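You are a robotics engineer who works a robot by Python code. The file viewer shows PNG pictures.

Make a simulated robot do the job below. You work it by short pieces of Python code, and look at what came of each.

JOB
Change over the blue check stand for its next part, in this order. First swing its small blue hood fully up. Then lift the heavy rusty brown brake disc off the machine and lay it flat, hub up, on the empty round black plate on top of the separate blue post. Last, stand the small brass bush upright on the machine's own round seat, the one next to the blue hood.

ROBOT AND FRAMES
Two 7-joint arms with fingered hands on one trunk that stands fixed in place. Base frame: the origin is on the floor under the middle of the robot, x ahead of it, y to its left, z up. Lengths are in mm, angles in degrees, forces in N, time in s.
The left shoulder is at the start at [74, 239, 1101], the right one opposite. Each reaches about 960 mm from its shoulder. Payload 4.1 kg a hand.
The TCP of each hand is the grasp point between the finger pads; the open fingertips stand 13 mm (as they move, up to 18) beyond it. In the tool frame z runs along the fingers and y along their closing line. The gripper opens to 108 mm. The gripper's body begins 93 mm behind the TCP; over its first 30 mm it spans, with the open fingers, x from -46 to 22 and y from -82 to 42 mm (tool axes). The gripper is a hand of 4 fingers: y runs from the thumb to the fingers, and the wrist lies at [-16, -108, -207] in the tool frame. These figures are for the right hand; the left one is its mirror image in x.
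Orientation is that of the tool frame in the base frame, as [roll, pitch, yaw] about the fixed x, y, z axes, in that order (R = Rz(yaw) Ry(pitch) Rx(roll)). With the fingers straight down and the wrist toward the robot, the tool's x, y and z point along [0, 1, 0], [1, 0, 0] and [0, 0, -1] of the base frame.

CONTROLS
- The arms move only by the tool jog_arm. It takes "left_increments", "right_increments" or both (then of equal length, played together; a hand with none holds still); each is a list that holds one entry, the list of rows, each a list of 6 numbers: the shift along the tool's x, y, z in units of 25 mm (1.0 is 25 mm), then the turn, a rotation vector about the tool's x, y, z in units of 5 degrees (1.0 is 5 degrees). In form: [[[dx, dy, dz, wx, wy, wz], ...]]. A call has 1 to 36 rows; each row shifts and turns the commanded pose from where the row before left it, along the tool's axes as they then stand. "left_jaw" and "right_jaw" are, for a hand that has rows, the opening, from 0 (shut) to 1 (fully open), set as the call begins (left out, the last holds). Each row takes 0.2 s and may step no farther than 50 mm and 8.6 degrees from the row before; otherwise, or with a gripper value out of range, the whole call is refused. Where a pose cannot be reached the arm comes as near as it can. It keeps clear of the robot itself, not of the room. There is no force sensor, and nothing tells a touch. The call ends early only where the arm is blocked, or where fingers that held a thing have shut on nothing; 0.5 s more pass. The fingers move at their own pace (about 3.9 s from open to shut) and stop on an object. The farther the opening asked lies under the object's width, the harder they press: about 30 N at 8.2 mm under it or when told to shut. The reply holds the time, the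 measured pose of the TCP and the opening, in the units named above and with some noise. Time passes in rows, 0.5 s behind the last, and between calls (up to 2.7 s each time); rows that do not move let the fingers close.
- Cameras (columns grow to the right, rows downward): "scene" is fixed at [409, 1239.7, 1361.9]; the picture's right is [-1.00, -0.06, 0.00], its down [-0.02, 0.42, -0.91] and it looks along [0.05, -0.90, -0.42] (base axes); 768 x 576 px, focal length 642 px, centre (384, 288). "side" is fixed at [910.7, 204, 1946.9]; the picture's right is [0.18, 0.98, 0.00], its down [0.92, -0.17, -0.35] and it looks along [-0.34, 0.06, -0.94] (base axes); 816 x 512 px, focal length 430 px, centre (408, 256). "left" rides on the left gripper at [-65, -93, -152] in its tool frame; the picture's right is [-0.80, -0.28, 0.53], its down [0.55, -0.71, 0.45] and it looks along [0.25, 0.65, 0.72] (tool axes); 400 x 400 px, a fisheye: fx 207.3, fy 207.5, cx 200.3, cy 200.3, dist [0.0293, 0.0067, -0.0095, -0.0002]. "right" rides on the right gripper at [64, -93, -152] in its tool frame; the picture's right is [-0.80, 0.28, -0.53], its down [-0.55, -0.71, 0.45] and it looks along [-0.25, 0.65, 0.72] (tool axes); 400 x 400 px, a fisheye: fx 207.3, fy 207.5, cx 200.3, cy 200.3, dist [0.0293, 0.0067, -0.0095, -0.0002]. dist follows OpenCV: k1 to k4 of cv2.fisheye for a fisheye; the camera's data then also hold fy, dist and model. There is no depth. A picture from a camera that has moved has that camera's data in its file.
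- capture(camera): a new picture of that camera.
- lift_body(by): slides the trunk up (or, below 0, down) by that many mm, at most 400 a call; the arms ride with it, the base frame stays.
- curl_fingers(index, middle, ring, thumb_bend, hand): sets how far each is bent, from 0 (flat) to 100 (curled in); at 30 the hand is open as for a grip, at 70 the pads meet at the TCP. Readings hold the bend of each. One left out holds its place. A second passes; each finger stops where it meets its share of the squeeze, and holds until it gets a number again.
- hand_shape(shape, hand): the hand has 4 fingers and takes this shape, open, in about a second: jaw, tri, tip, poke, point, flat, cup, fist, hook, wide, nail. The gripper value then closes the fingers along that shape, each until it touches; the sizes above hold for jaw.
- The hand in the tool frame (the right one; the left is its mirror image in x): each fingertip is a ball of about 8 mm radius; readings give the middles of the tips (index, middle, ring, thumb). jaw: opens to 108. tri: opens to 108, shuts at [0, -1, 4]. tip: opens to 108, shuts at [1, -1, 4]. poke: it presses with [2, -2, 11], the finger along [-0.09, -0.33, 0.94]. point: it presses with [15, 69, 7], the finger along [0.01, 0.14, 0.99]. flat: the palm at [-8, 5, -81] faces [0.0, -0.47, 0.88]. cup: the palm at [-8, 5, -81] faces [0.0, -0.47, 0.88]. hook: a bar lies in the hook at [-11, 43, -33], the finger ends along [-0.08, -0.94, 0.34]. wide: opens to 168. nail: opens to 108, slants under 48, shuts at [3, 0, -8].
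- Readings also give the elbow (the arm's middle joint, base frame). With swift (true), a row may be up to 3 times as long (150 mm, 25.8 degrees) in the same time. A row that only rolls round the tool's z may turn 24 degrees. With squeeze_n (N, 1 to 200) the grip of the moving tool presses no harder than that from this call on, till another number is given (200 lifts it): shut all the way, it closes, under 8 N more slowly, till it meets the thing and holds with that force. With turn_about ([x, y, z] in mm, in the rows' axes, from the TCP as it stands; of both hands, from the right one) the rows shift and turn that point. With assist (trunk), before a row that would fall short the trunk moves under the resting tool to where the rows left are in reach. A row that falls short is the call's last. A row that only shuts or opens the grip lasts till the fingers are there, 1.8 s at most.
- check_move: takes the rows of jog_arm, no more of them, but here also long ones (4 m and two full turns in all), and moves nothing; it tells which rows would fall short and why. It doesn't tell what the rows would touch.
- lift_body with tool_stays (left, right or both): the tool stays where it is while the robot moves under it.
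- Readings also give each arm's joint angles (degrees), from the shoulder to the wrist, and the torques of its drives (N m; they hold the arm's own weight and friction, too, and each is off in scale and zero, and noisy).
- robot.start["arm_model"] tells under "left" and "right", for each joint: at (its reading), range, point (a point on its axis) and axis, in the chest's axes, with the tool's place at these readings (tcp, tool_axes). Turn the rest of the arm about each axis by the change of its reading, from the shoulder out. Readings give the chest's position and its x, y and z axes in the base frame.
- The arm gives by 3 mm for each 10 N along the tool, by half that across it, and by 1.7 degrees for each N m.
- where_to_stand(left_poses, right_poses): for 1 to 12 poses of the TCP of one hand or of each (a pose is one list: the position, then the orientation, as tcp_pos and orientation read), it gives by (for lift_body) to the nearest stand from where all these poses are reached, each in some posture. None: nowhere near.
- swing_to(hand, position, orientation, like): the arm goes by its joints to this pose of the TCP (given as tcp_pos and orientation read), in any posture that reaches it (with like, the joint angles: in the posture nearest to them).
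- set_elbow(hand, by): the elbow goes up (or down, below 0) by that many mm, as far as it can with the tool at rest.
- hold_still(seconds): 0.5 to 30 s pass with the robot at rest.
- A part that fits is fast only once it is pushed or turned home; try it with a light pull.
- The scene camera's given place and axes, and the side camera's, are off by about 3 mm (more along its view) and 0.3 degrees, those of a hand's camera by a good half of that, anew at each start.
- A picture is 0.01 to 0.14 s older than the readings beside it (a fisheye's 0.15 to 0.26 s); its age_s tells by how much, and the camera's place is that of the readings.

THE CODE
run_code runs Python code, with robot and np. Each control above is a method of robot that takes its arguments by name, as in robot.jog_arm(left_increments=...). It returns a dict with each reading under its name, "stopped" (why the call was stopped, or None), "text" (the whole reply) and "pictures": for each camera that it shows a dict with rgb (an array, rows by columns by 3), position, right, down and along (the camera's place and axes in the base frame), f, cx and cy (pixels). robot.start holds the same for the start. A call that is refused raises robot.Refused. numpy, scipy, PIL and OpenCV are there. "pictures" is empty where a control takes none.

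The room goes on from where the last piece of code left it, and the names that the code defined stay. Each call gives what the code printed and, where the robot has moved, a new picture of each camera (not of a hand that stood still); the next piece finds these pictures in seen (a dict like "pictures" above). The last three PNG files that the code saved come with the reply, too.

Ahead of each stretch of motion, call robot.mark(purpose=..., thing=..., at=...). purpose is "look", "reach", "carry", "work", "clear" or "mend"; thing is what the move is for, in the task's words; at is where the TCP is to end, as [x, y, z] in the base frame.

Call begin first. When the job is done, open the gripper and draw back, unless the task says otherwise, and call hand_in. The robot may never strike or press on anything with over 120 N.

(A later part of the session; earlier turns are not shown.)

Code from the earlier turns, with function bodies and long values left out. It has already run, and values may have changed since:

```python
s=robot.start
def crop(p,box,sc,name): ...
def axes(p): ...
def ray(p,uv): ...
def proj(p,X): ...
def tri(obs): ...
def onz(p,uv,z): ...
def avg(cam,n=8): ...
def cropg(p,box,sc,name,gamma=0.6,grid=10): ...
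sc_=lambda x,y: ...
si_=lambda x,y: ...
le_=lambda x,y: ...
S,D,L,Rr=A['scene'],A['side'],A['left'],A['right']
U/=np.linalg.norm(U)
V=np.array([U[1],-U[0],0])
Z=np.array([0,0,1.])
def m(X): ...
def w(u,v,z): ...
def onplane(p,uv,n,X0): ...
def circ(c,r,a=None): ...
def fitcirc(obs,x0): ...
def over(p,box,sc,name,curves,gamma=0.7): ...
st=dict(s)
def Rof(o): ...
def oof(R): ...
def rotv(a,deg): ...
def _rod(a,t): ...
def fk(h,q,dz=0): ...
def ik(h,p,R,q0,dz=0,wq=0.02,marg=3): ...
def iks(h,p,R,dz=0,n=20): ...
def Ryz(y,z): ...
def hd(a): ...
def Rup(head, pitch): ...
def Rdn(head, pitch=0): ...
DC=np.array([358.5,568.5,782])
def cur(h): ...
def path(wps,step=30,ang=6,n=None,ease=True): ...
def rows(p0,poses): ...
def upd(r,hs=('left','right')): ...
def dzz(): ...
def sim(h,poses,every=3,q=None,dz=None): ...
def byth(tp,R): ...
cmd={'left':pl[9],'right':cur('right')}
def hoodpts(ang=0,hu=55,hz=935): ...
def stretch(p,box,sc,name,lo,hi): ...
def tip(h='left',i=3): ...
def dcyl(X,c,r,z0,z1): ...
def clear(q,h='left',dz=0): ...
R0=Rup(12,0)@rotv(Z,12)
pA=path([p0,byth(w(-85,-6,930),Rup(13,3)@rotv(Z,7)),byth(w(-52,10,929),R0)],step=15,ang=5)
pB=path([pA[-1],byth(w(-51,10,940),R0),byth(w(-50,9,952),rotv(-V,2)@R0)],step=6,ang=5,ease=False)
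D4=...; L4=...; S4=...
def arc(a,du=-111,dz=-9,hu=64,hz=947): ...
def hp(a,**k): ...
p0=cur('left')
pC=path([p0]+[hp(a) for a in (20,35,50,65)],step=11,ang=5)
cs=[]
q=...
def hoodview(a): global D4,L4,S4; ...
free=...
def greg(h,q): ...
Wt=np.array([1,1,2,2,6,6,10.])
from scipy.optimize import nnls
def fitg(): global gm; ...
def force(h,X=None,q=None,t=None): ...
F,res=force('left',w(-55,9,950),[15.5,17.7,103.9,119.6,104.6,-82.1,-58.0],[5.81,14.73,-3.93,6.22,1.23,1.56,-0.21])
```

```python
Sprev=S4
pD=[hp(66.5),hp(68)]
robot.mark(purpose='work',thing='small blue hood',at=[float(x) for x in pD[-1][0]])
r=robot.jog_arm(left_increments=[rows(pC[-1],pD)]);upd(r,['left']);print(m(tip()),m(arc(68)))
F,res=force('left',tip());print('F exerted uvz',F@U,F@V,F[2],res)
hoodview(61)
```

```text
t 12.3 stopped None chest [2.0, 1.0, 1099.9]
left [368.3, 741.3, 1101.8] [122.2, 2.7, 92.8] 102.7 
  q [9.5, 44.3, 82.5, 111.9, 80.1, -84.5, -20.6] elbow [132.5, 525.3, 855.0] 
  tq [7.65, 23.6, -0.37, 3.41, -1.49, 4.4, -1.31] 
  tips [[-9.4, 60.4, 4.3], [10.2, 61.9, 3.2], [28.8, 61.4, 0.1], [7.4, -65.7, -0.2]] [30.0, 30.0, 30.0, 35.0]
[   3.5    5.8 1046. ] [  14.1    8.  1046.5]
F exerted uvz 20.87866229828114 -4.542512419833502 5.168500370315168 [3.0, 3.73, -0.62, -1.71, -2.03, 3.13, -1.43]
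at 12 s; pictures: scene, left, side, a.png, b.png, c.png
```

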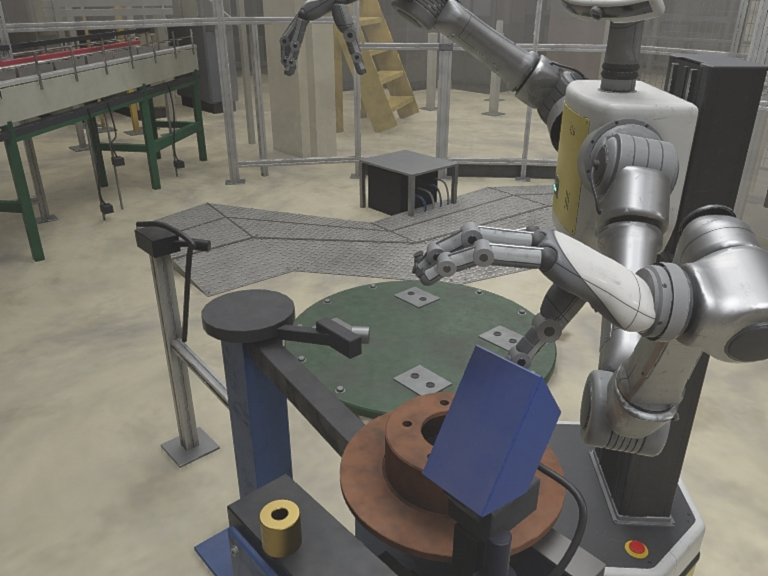

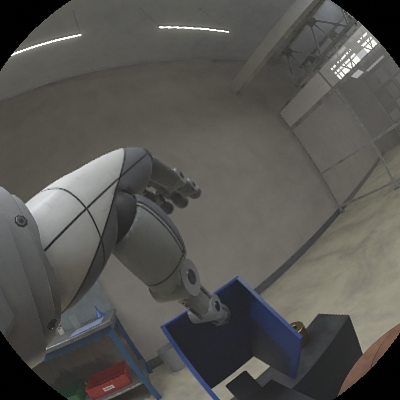

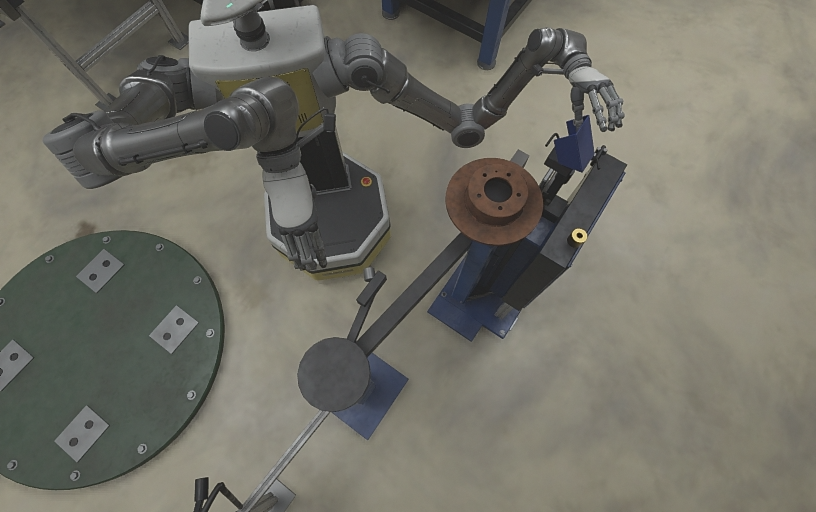

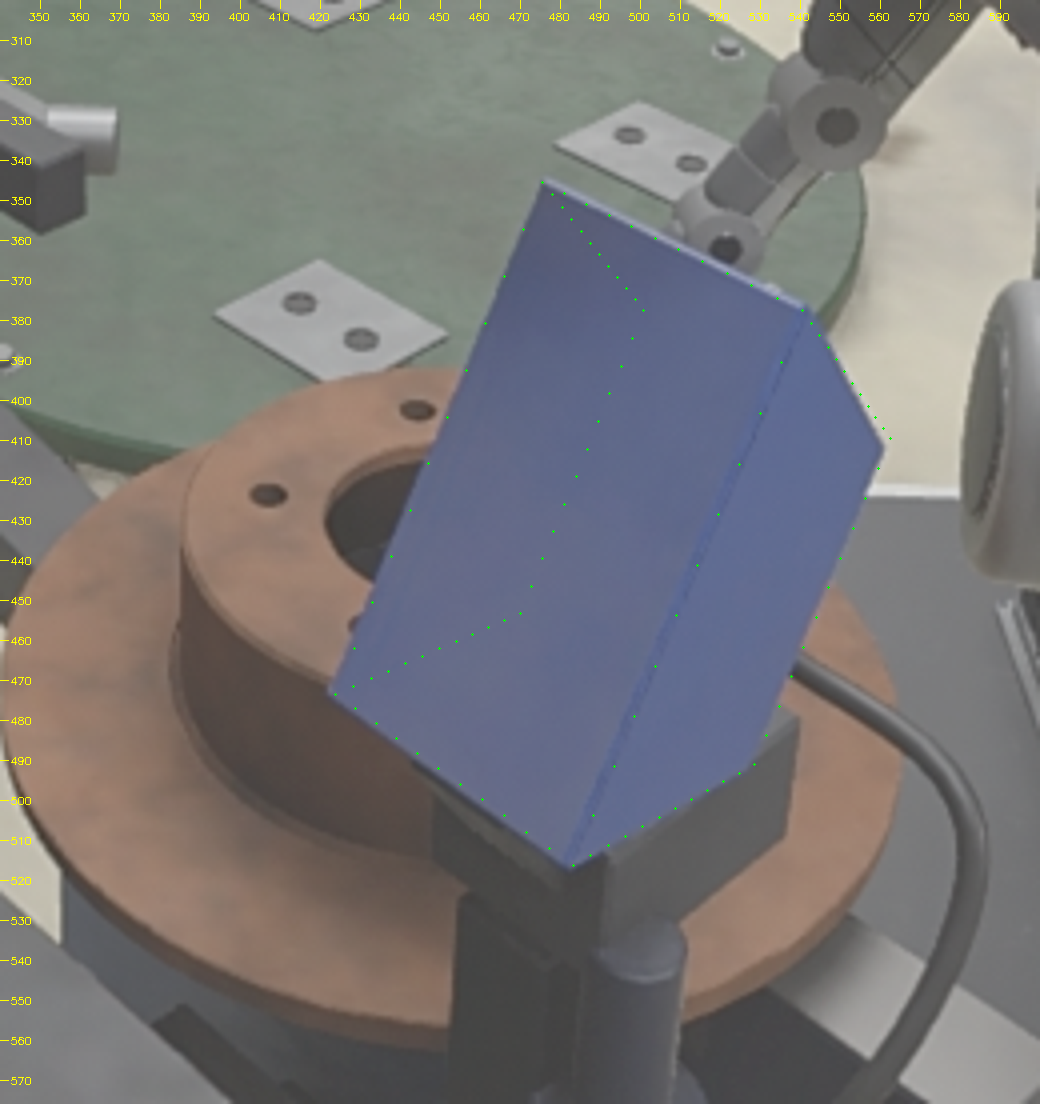

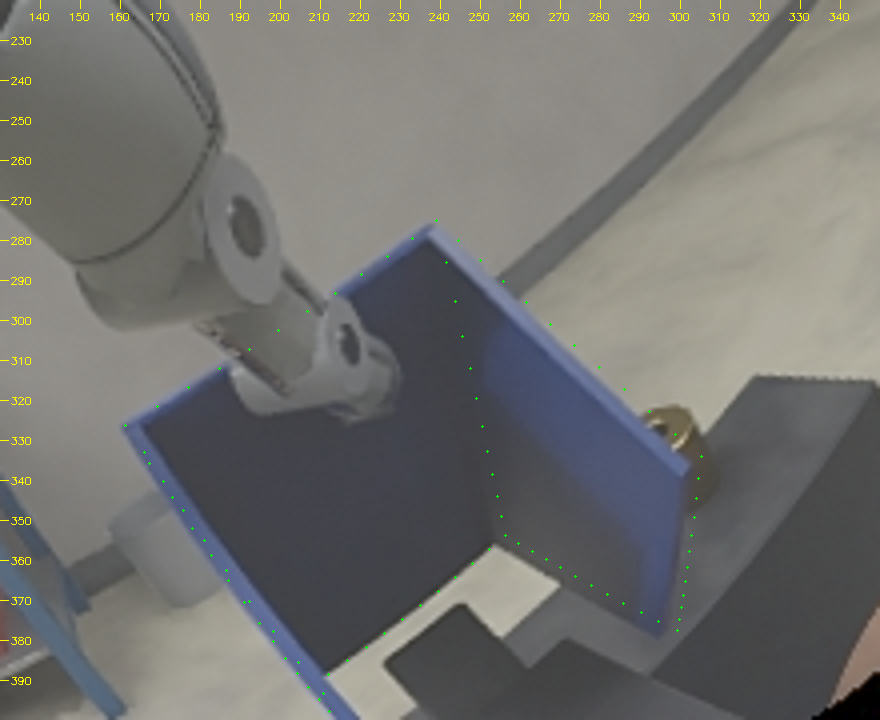

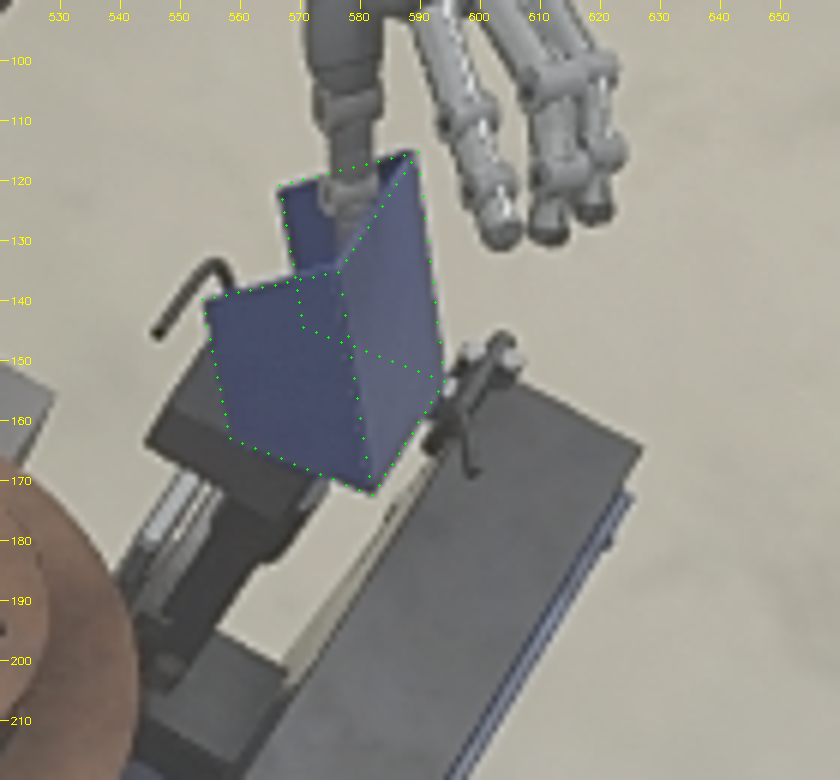

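```python
ps,Rs=np.array(s['left_tcp_pos']),Rof(s['left_orientation'])
def totool(p,uv,x,ps,Rs): return Rs.T@(onplane(p,uv,Rs[:,0],ps+Rs[:,0]*x)-ps)
for n,uv,x in [('ringMCP',(358,59),40),('ringPIP',(331,101),40),('ringDIP',(327,128),38),('ringtip',(331,143),29),('idxPIP',(346.5,102),-3),('idxDIP',(339,125.5),-2),('thMCP',(426,88),10),('thIP',(435,122),13),('thtip',(441.5,143),7),('thbase',(414,45),-5)]:
    print(n,totool(S,uv,x,ps,Rs))
def seg(a,b,r,n=5): return [np.r_[np.array(a)*(1-t)+np.array(b)*t,r] for t in np.linspace(0,1,n)]
def handballs(wd=108):
    y=wd/2+8;B=[]
    for x in (-10,10,30): B+=seg([x,y,4],[x,35+wd*.27,-38],10)+seg([x,35+wd*.27,-38],[x,35,-80],12)+seg([x,35,-80],[x,-45,-125],20)
    B+=seg([5,-y,3],[-5,-28,-105],12,8)+seg([16,-55,-138],[16,-108,-207],45)+[np.r_[16,-108,-207,70]]+seg([-65,-93,-152],[0,-80,-170],20)
    return np.array(B)
def box(u0,u1,v0,v1,z0,z1,d=10): return np.array([w(u,v,z) for u in np.linspace(u0,u1,int((u1-u0)/d)+2) for v in np.linspace(v0,v1,int((v1-v0)/d)+2) for z in np.linspace(z0,z1,int((z1-z0)/d)+2)])
OBS=np.r_[hoodpts(61,64,949),box(-38,50,-28,28,884,940),box(-58,-40,-65,-5,830,925),box(91,171,-160,241,820,829)]
from scipy.spatial import cKDTree
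KD=cKDTree(OBS)
def hclear(p,R,wd=108):
    B=handballs(wd);return (KD.query(B[:,:3]@R.T+p)[0]-B[:,3]).min()
PHI=152
Rg=Rup(PHI-180,90)
def gpos(C,r,z,phi=PHI): return np.r_[(C+r*hd(phi)-10*hd(phi-90))[:2],z]
p0=pD[-1]
pE=path([p0,byth(w(-25,6,1035),p0[1]),byth(w(-90,10,1028),Rup(-5,47)),byth(w(-135,35,985),Rup(-20,72)),(gpos(DC,60,895),Rg)],step=22,ang=6)
q=np.array(st['left_joint angles'])
for p,R in pE+path([pE[-1],(gpos(DC,60,803),Rg)],30,ease=False):
    q,e=ik('left',p,R,q);print(p,q,round(e),fk('left',q)[2][3],round(clear(q)),round(hclear(p,R)))
print(robot.check_move(left_increments=[rows(p0,pE)])['text'])
```

```text
ringMCP [ 40.   28.4 -90.6]
ringPIP [ 40.   57.7 -48.5]
ringDIP [ 38.   63.4 -19.8]
ringtip [29.  60.9 -1.7]
idxPIP [ -3.   46.2 -40.7]
idxDIP [ -2.   55.3 -14.8]
thMCP [ 10.  -42.2 -58.3]
thIP [ 13.  -53.1 -22.7]
thtip [  7.  -61.3   1.7]
thbase [  -5.   -28.1 -100.8]
[ 365.8  741.1 1097.8] [  9.4  43.9  83.2 111.6  81.5 -84.7 -22.8] 0 [131.5 526.3 850.9] 106 -2
[ 353.8  731.1 1093.2] [  8.5  42.3  84.9 114.2  82.5 -85.4 -22. ] 0 [126.4 519.2 841.9] 107 13
[ 340.3  716.1 1087.4] [  7.1  40.8  86.4 117.4  83.9 -86.9 -20.5] 0 [117.4 513.  833.7] 112 17
[ 327.4  698.1 1082.3] [  4.6  41.2  87.2 119.9  86.  -90.  -18. ] 0 [101.1 515.3 833.9] 126 25
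[ 316.6  679.  1077.1] [  1.6  42.8  87.2 121.6  88.7 -93.9 -15.2] 0 [ 82.1 523.2 840.9] 145 38
[ 311.7  662.1 1070.4] [ -1.1  45.   86.1 122.3  91.3 -97.6 -13.1] 0 [ 66.6 532.7 851.5] 161 49
[ 310.2  646.  1060.9] [  -3.1   46.7   84.3  123.    93.6 -100.7  -11.8] 0 [ 55.8 539.7 860.5] 174 55
[ 309.3  630.  1049. ] [  -4.7   47.8   82.4  123.8   95.7 -103.2  -10.9] 0 [ 47.5 544.  866.6] 184 67
[ 308.6  615.6 1035.1] [  -6.1   48.4   80.2  124.7   97.3 -105.4  -10.7] 0 [ 41.  546.3 870.3] 191 76
[ 307.9  604.7 1019.9] [  -7.2   48.8   78.   125.4   98.3 -107.2  -11. ] 0 [ 35.8 547.4 872.5] 197 83
[ 307.   598.7 1003.9] [  -8.2   49.    75.6  125.6   98.5 -108.7  -12.1] 0 [ 31.4 547.9 873.8] 201 81
[305.9 595.2 986.4] [  -9.1   48.8   73.2  125.8   97.9 -109.9  -13.6] 0 [ 27.2 546.8 873.1] 205 75
[304.7 592.3 966.8] [ -10.    48.2   70.6  126.3   96.6 -110.8  -15.3] 0 [ 22.8 543.9 870. ] 207 68
[303.5 590.  945.3] [ -11.    47.3   67.8  126.8   94.6 -111.4  -17.2] 0 [ 18.1 539.7 865.5] 207 61
[302.3 588.5 922.1] [ -11.9   46.3   64.8  127.2   92.1 -111.8  -19.5] 0 [ 13.2 534.7 860.3] 205 56
[301.3 587.9 903.8] [ -12.7   45.5   62.2  127.3   89.9 -112.   -21.3] 0 [  9.6 530.9 856.6] 203 52
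[300.8 587.8 895. ] [ -13.    45.2   60.9  127.2   88.9 -112.   -22.2] 0 [  7.7 529.3 855.1] 201 49
[300.8 587.8 872. ] [ -13.7   42.7   59.2  127.    86.1 -110.7  -25. ] 0 [  2.2 517.6 843.2] 195 46
[300.8 587.8 849. ] [ -14.4   40.3   57.5  126.6   83.3 -109.3  -27.8] 0 [ -2.8 505.7 832.2] 186 48
[300.8 587.8 826. ] [ -15.    38.1   55.8  126.    80.6 -107.8  -30.6] 0 [ -7.5 494.  822.2] 178 41
[300.8 587.8 803. ] [ -15.5   35.9   54.1  125.    78.  -106.2  -33.5] 0 [-11.8 482.5 813.3] 165 38
every row is in reach
left fingertips at the last pose, as now bent (base frame): [[350.0, 552.0, 891.0], [360.0, 569.0, 891.0], [368.0, 585.0, 895.0], [246.0, 627.0, 895.0]]
at 12 s; pictures: scene, side
```

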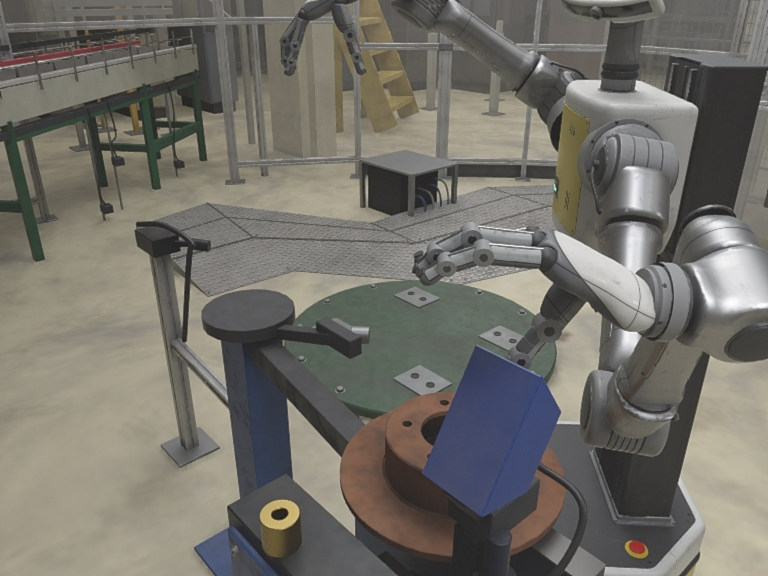

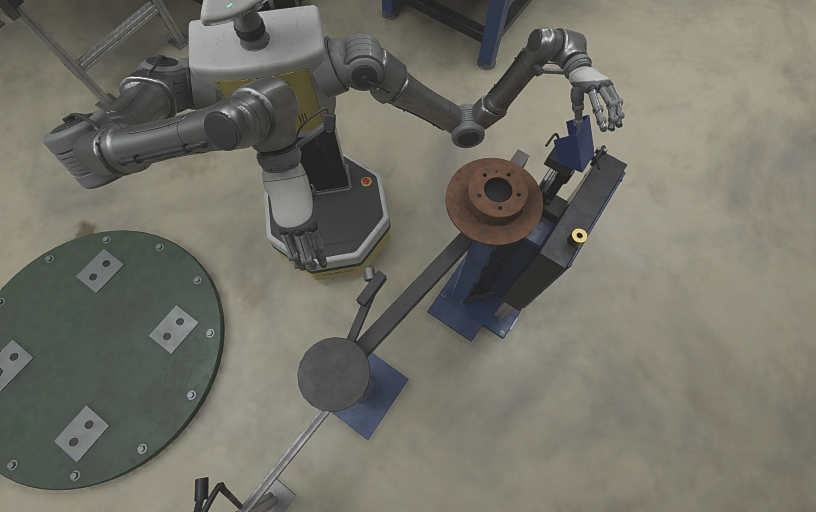

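```python
robot.mark(purpose='clear',thing='small blue hood',at=[float(x) for x in pE[3][0]])
r=robot.jog_arm(left_increments=[rows(p0,pE[:4])]);upd(r,['left'])
S5=avg('scene',2)
def blue(p): a=p['rgb'][330:530,410:580].astype(int);return (a[...,2]-a[...,0]>25)
df=(blue(S5)^blue(S4)).sum();print('hood change px',df,blue(S4).sum())
if df<400 and not r['stopped']:
    robot.mark(purpose='reach',thing='rusty brown brake disc',at=[float(x) for x in gpos(DC,60,803)])
    r=robot.jog_arm(left_increments=[rows(cur('left'),pE[4:])],left_jaw=0.68);upd(r,['left'])
    free.append((r['left_joint angles'],r['left_joint torques']))
S5,D5,L5=avg('scene',4),avg('side',4),avg('left',4)
def disc(C,z=0): return [circ([C[0],C[1],787+z],146),circ([C[0],C[1],846.5+z],86.5),circ([C[0],C[1],846.5+z],41.3)]
def tips(h='left'): return np.array([tip(h,i) for i in range(4)])
cv=disc(DC)+[hoodpts(61,64,949),tips()]
over(S5,(330,250,630,576),4,'a.png',cv)
over(L5,(100,100,400,400),4,'b.png',cv)
over(D5,(430,90,610,260),6,'c.png',cv)
```

```text
t 13.5 stopped None chest [2.9, 3.0, 1100.7]
left [326.5, 700.0, 1082.8] [125.4, 0.7, 90.6] 104.5 
  q [4.7, 41.1, 87.7, 120.4, 86.1, -90.1, -17.9] elbow [98.8, 512.8, 835.6] 
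  tq [2.82, 19.82, -0.99, 4.4, 0.24, 1.61, 0.06] 
  tips [[-9.4, 60.4, 4.3], [10.2, 61.9, 3.2], [28.8, 61.4, 0.1], [6.9, -61.4, 1.9]] [30.0, 30.0, 30.0, 32.0]
hood change px 118 14233
t 16.7 stopped None chest [2.8, 2.8, 1100.6]
left [299.0, 586.9, 895.9] [-179.6, 0.0, 61.5] 73.3 
  q [-26.6, 52.4, 58.5, 127.4, 94.0, -96.4, -22.5] elbow [-60.5, 552.4, 914.0] 
  tq [1.76, 16.02, 5.3, 2.46, -0.7, 1.29, -0.05] 
  tips [[-7.4, 43.3, 4.1], [10.0, 43.9, 3.7], [27.8, 44.8, 0.3], [4.6, -43.8, 2.6]] [43.0, 43.0, 43.0, 43.0]
at 17 s; pictures: scene, left, side, a.png, b.png, c.png
```

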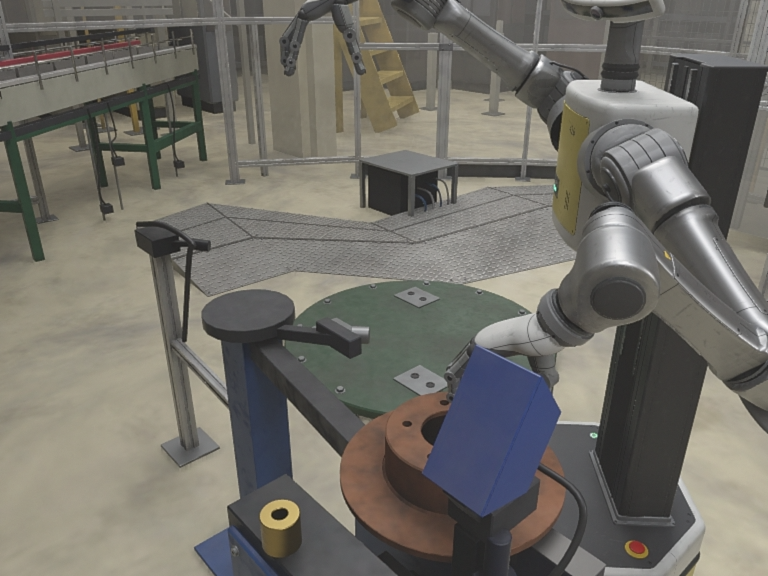

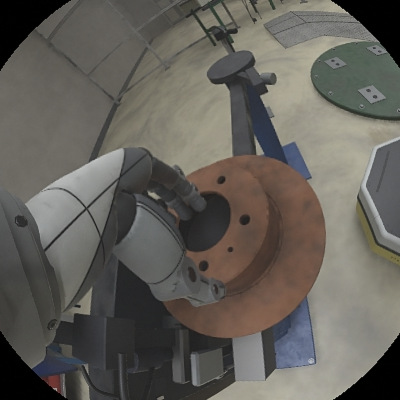

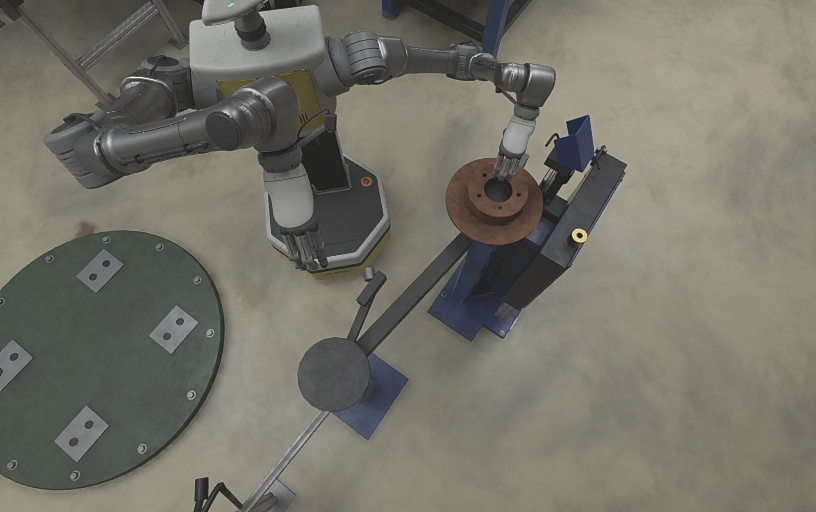

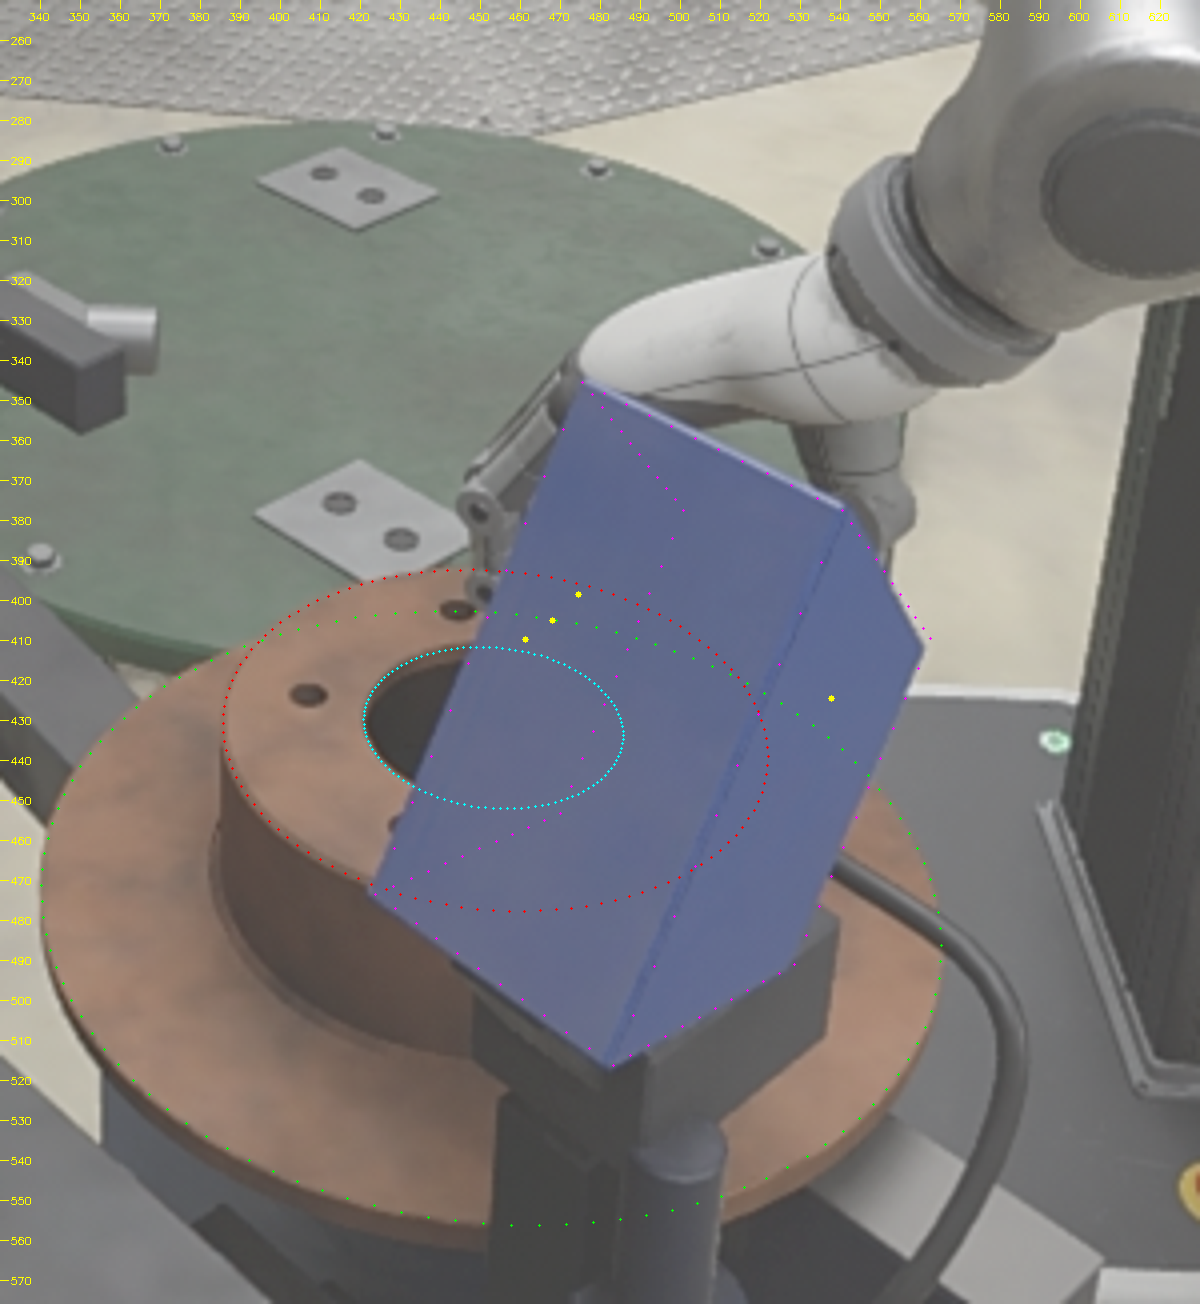

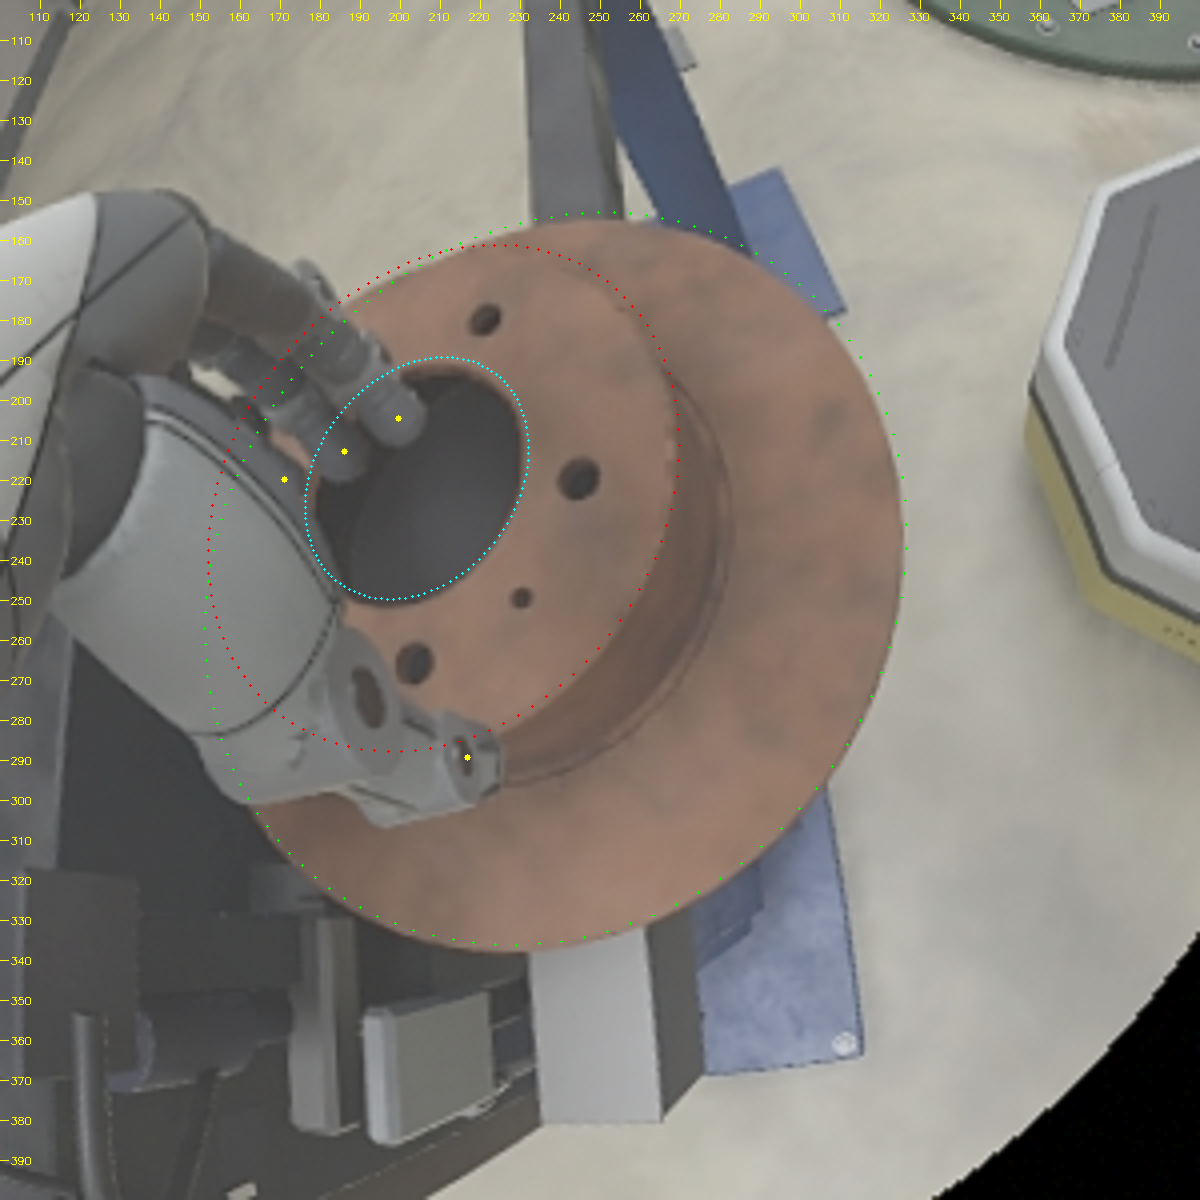

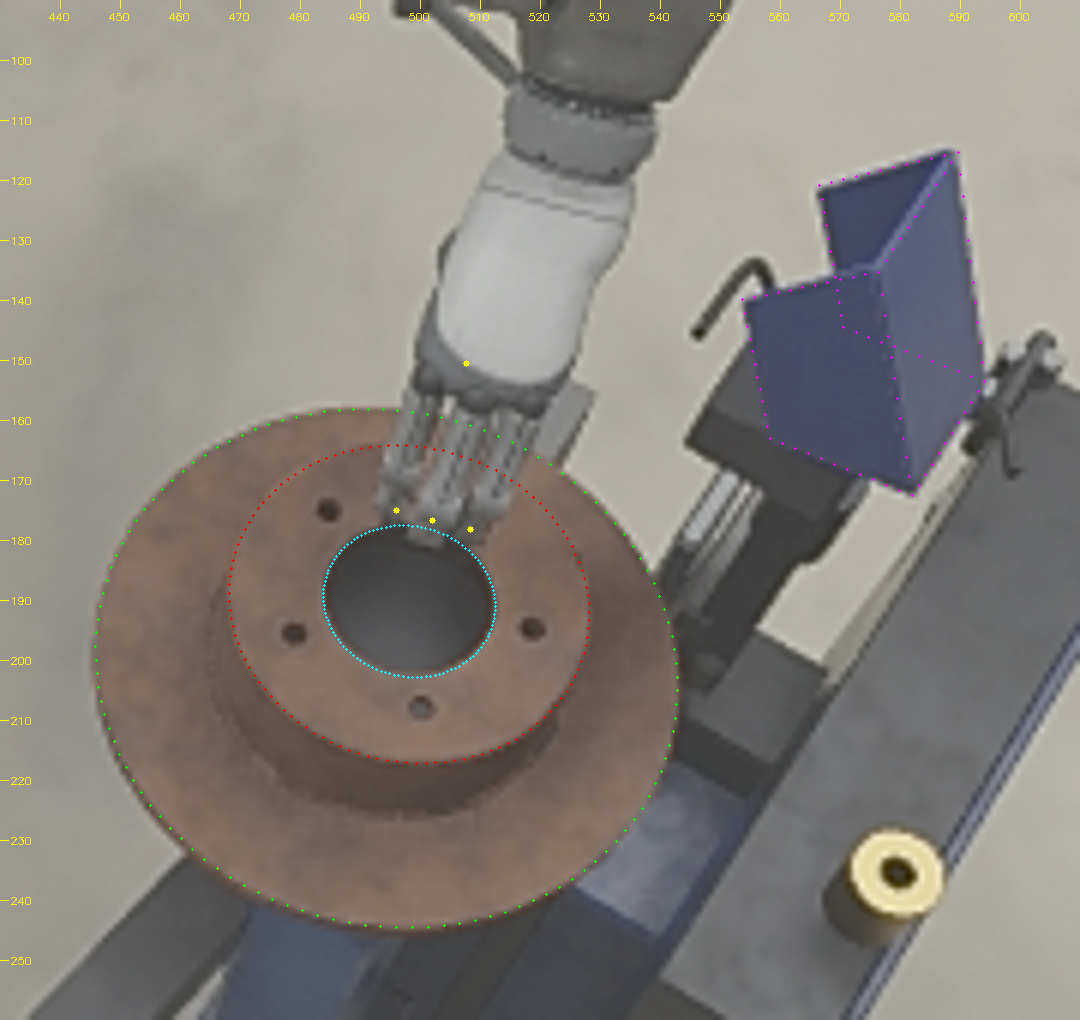

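```python
def go(h,wps,jaw=None,step=25,ang=6,base=None,ease=True,show=True,**kw):
    p0=cur(h) if base is None else base
    pl=path([p0]+wps,step,ang,ease=ease)
    a={h+'_increments':[rows(p0,pl)]}
    if jaw is not None:a[h+'_jaw']=jaw
    r=robot.jog_arm(**a,**kw);upd(r,[h] if show else []);cmd[h]=pl[-1];return r
DC=np.array([358,568.5,782.])
G=gpos(DC,56,802)
robot.mark(purpose='reach',thing='rusty brown brake disc',at=[float(x) for x in G])
r=go('left',[(gpos(DC,57,855),Rg),(G,Rg)],step=18)
print(force('left'))
tq_free=(r['left_joint angles'],r['left_joint torques'])
if not r['stopped'] and max(abs(np.array(r['left_bend'])-43))<3 and abs(r['left_tcp_pos'][2]-802)<3:
    free.append(tq_free)
    r=robot.curl_fingers(index=100,middle=100,ring=100,thumb_bend=80,hand='left');upd(r,['left'])
    r=robot.hold_still(seconds=2);upd(r,['left'])
    print(force('left'))
def discview(C,z=0):
    global S5,D5,L5
    S5,D5,L5=avg('scene',3),avg('side',3),avg('left',3)
    cv=disc(C,z)+[tips()]
    a=proj(S5,[C[0],C[1],830+z])[0].astype(int);b=proj(D5,[C[0],C[1],830+z])[0].astype(int)
    over(S5,(a[0]-135,a[1]-115,a[0]+135,a[1]+125),4,'a.png',cv)
    over(L5,(80,50,400,370),3,'b.png',cv)
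    over(D5,(b[0]-70,b[1]-65,b[0]+70,b[1]+70),6,'c.png',cv)
discview(DC)
```

```text
t 18.7 stopped None chest [2.2, 2.7, 1100.3]
left [304.7, 585.0, 805.0] [179.6, -0.5, 62.0] 73.0 
  q [-26.4, 43.9, 48.7, 125.5, 83.3, -90.6, -30.9] elbow [-68.8, 515.8, 867.7] 
  tq [-0.78, 13.14, 3.49, 3.26, -0.49, 0.44, -0.11] 
  tips [[-7.4, 43.3, 4.1], [10.0, 43.9, 3.7], [27.8, 44.8, 0.3], [4.6, -43.8, 2.6]] [43.0, 43.0, 43.0, 43.0]
(array([ 2.9,  0.5, -9.8]), [-0.18, -1.91, -3.3, -0.91, -0.3, -0.31, -0.19])
at 19 s; pictures: scene, left, side, a.png, b.png, c.png
```

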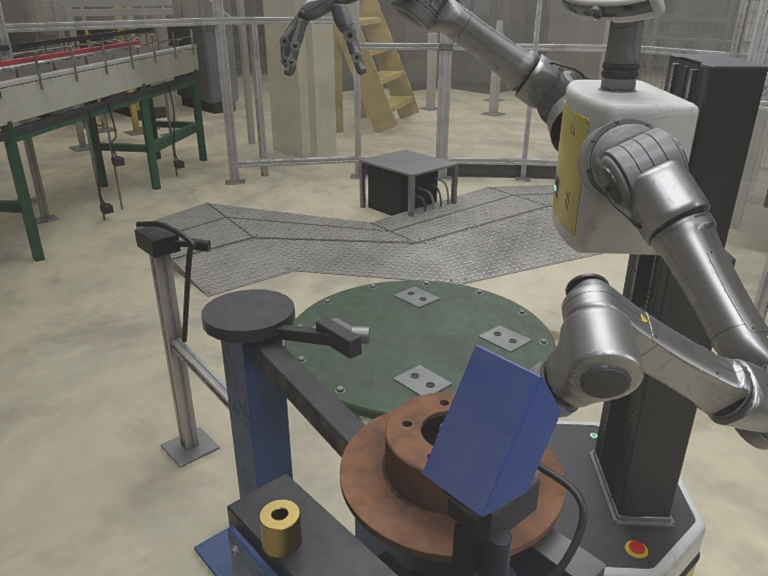

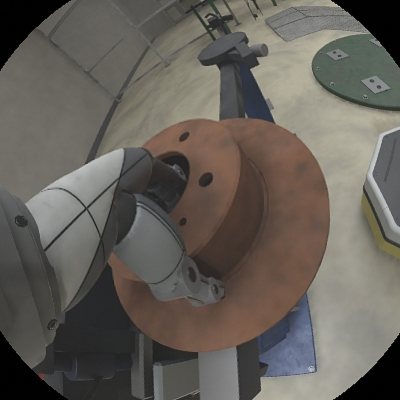

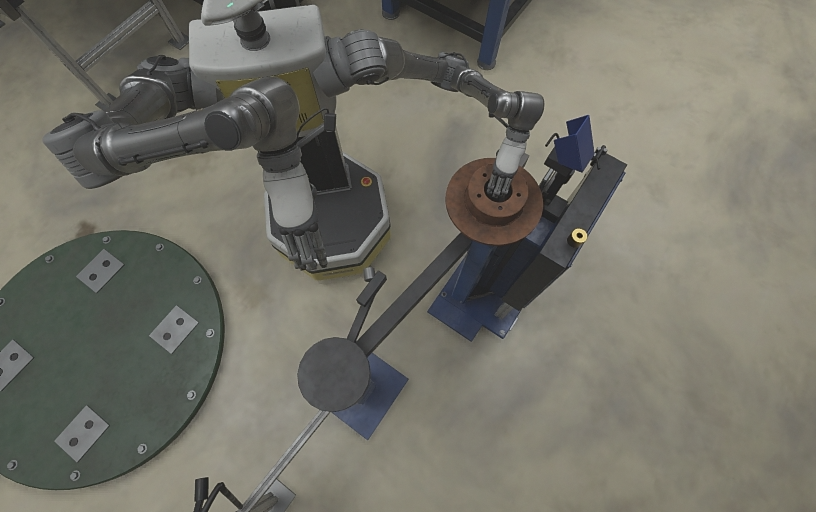

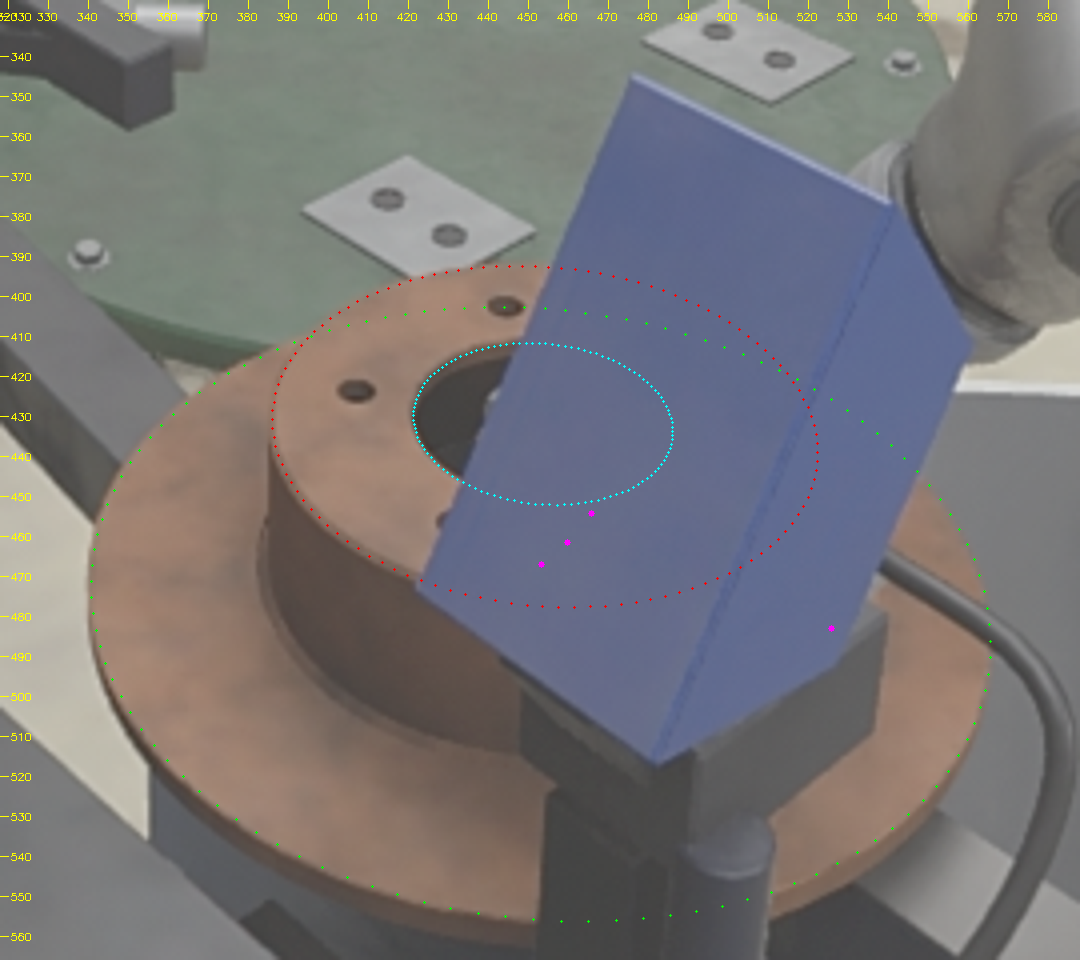

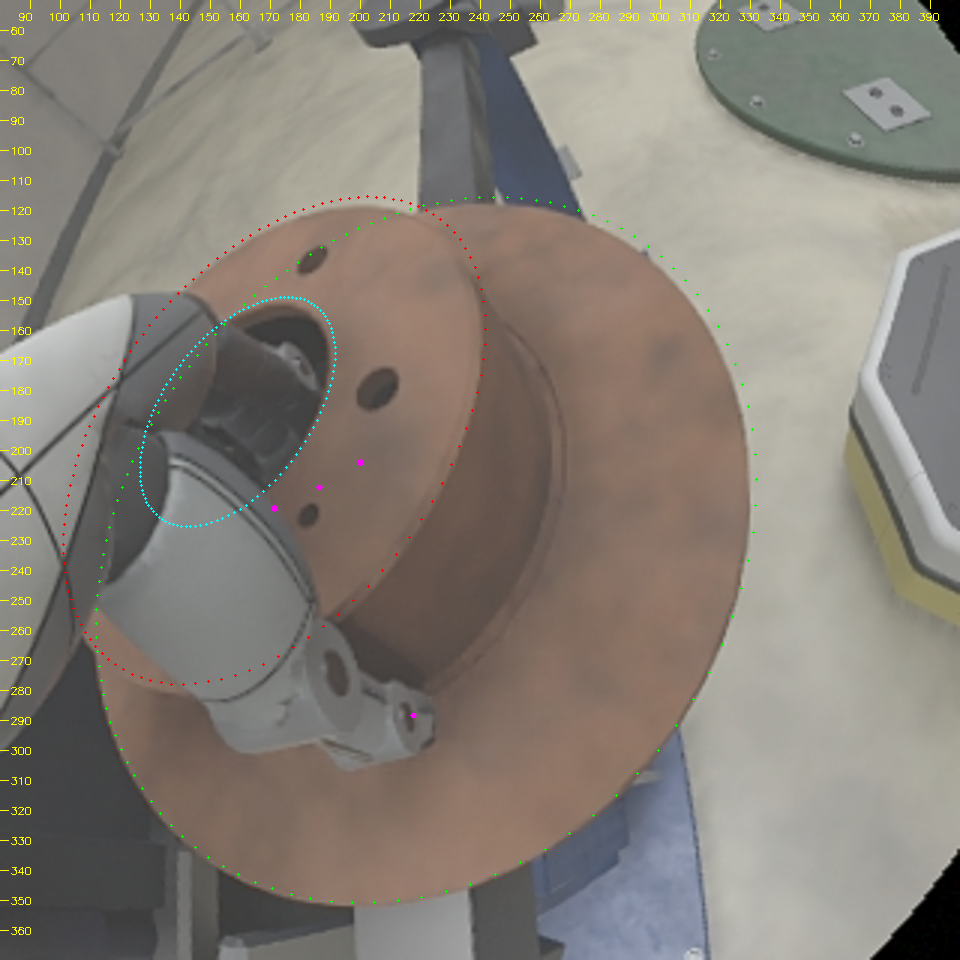

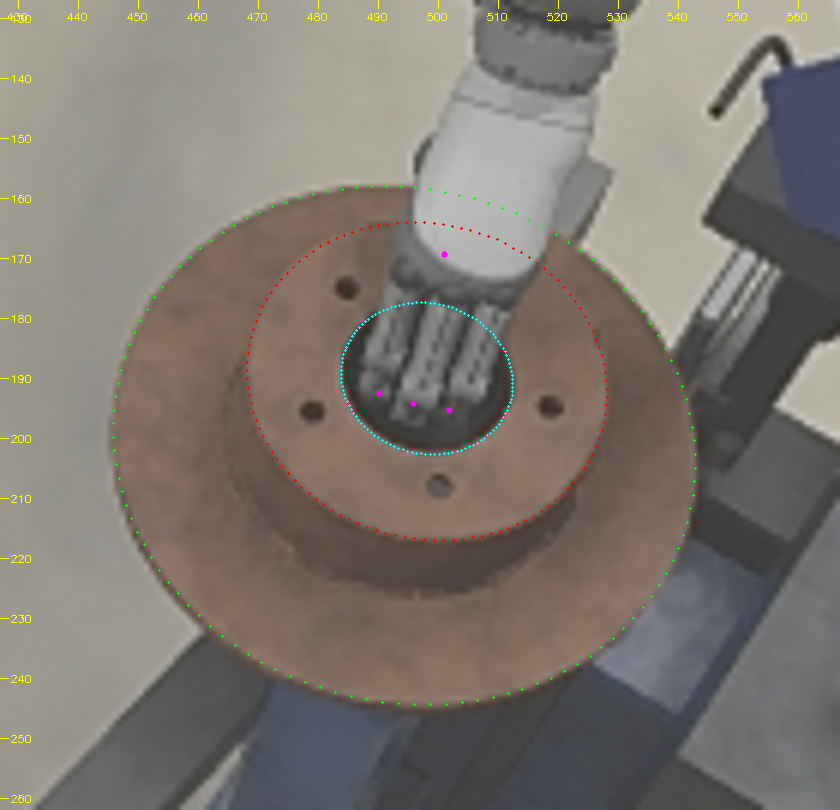

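```python
free.append(tq_free)
r=robot.curl_fingers(index=100,middle=100,ring=100,thumb_bend=80,hand='left');upd(r,['left']);print(r['text'][:300])
for i in range(4):
    b=np.array(r['left_bend'])
    r=robot.hold_still(seconds=0.5);upd(r,['left'])
    if np.abs(b-r['left_bend']).max()<=1:break
print(force('left'))
discview(DC)
```

```text
t 19.9 stopped None chest [0.2, 1.6, 1101.3]
left [300.7, 588.0, 805.1] [-179.8, -0.2, 62.3] 46.4 
  q [-26.6, 44.3, 48.8, 125.3, 83.3, -91.1, -30.5] elbow [-69.3, 516.2, 871.4] 
  tq [5.8, 12.93, 0.2, 5.02, 1.61, 3.76, 0.08] 
  tips [[-9.2, 28.0, 3.8], [10.1, 33.0, 3.6], [28.1, -1.1, -13.7], [3.8, -31.5, 6.0]] [55.0, 51.0, 76.0, 66.0]
time_s: 19.9
left_tcp_pos: [300.7, 588.0, 805.1]
left_orientation: [-179.8, -0.2, 62.3]
left_gripper_width: 46.4
left_shape: fingers
left_bend: [55.0, 51.0, 76.0, 66.0]
left_fingertips: [[-9.2, 28.0, 3.8], [10.1, 33.0, 3.6], [28.1, -1.1, -13.7], [3.8, -31.5, 6.0]]
left_joint angles: [-26.6, 44.3, 48
t 20.4 stopped None chest [1.8, 1.8, 1099.6]
left [302.4, 586.5, 804.8] [-179.3, 0.4, 61.6] 45.9 
  q [-26.5, 44.7, 48.6, 125.1, 83.9, -91.5, -30.6] elbow [-63.7, 518.5, 872.7] 
  tq [3.62, 13.06, 2.43, 3.62, 0.14, 2.85, 0.11] 
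  tips [[-8.7, 26.1, 3.9], [10.0, 24.5, 4.3], [28.5, -5.5, -21.2], [2.6, -33.3, 6.1]] [56.0, 57.0, 79.0, 68.0]
t 20.9 stopped None chest [1.9, 1.8, 1099.6]
left [302.4, 586.5, 804.7] [-179.3, 0.4, 61.7] 45.9 
  q [-26.5, 44.8, 48.5, 125.0, 84.0, -91.6, -30.6] elbow [-66.5, 516.9, 870.2] 
  tq [2.44, 13.37, 2.4, 3.84, 0.0, 2.75, 0.08] 
  tips [[-8.7, 26.1, 3.9], [10.0, 24.5, 4.3], [28.1, -6.4, -20.8], [2.6, -33.3, 6.1]] [56.0, 57.0, 79.0, 68.0]
(array([ 13.9,  -0.8, -11.9]), [2.99, -1.8, -4.46, -0.25, 0.19, 2.03, 0.0])
at 21 s; pictures: scene, left, side, a.png, b.png, c.png
```

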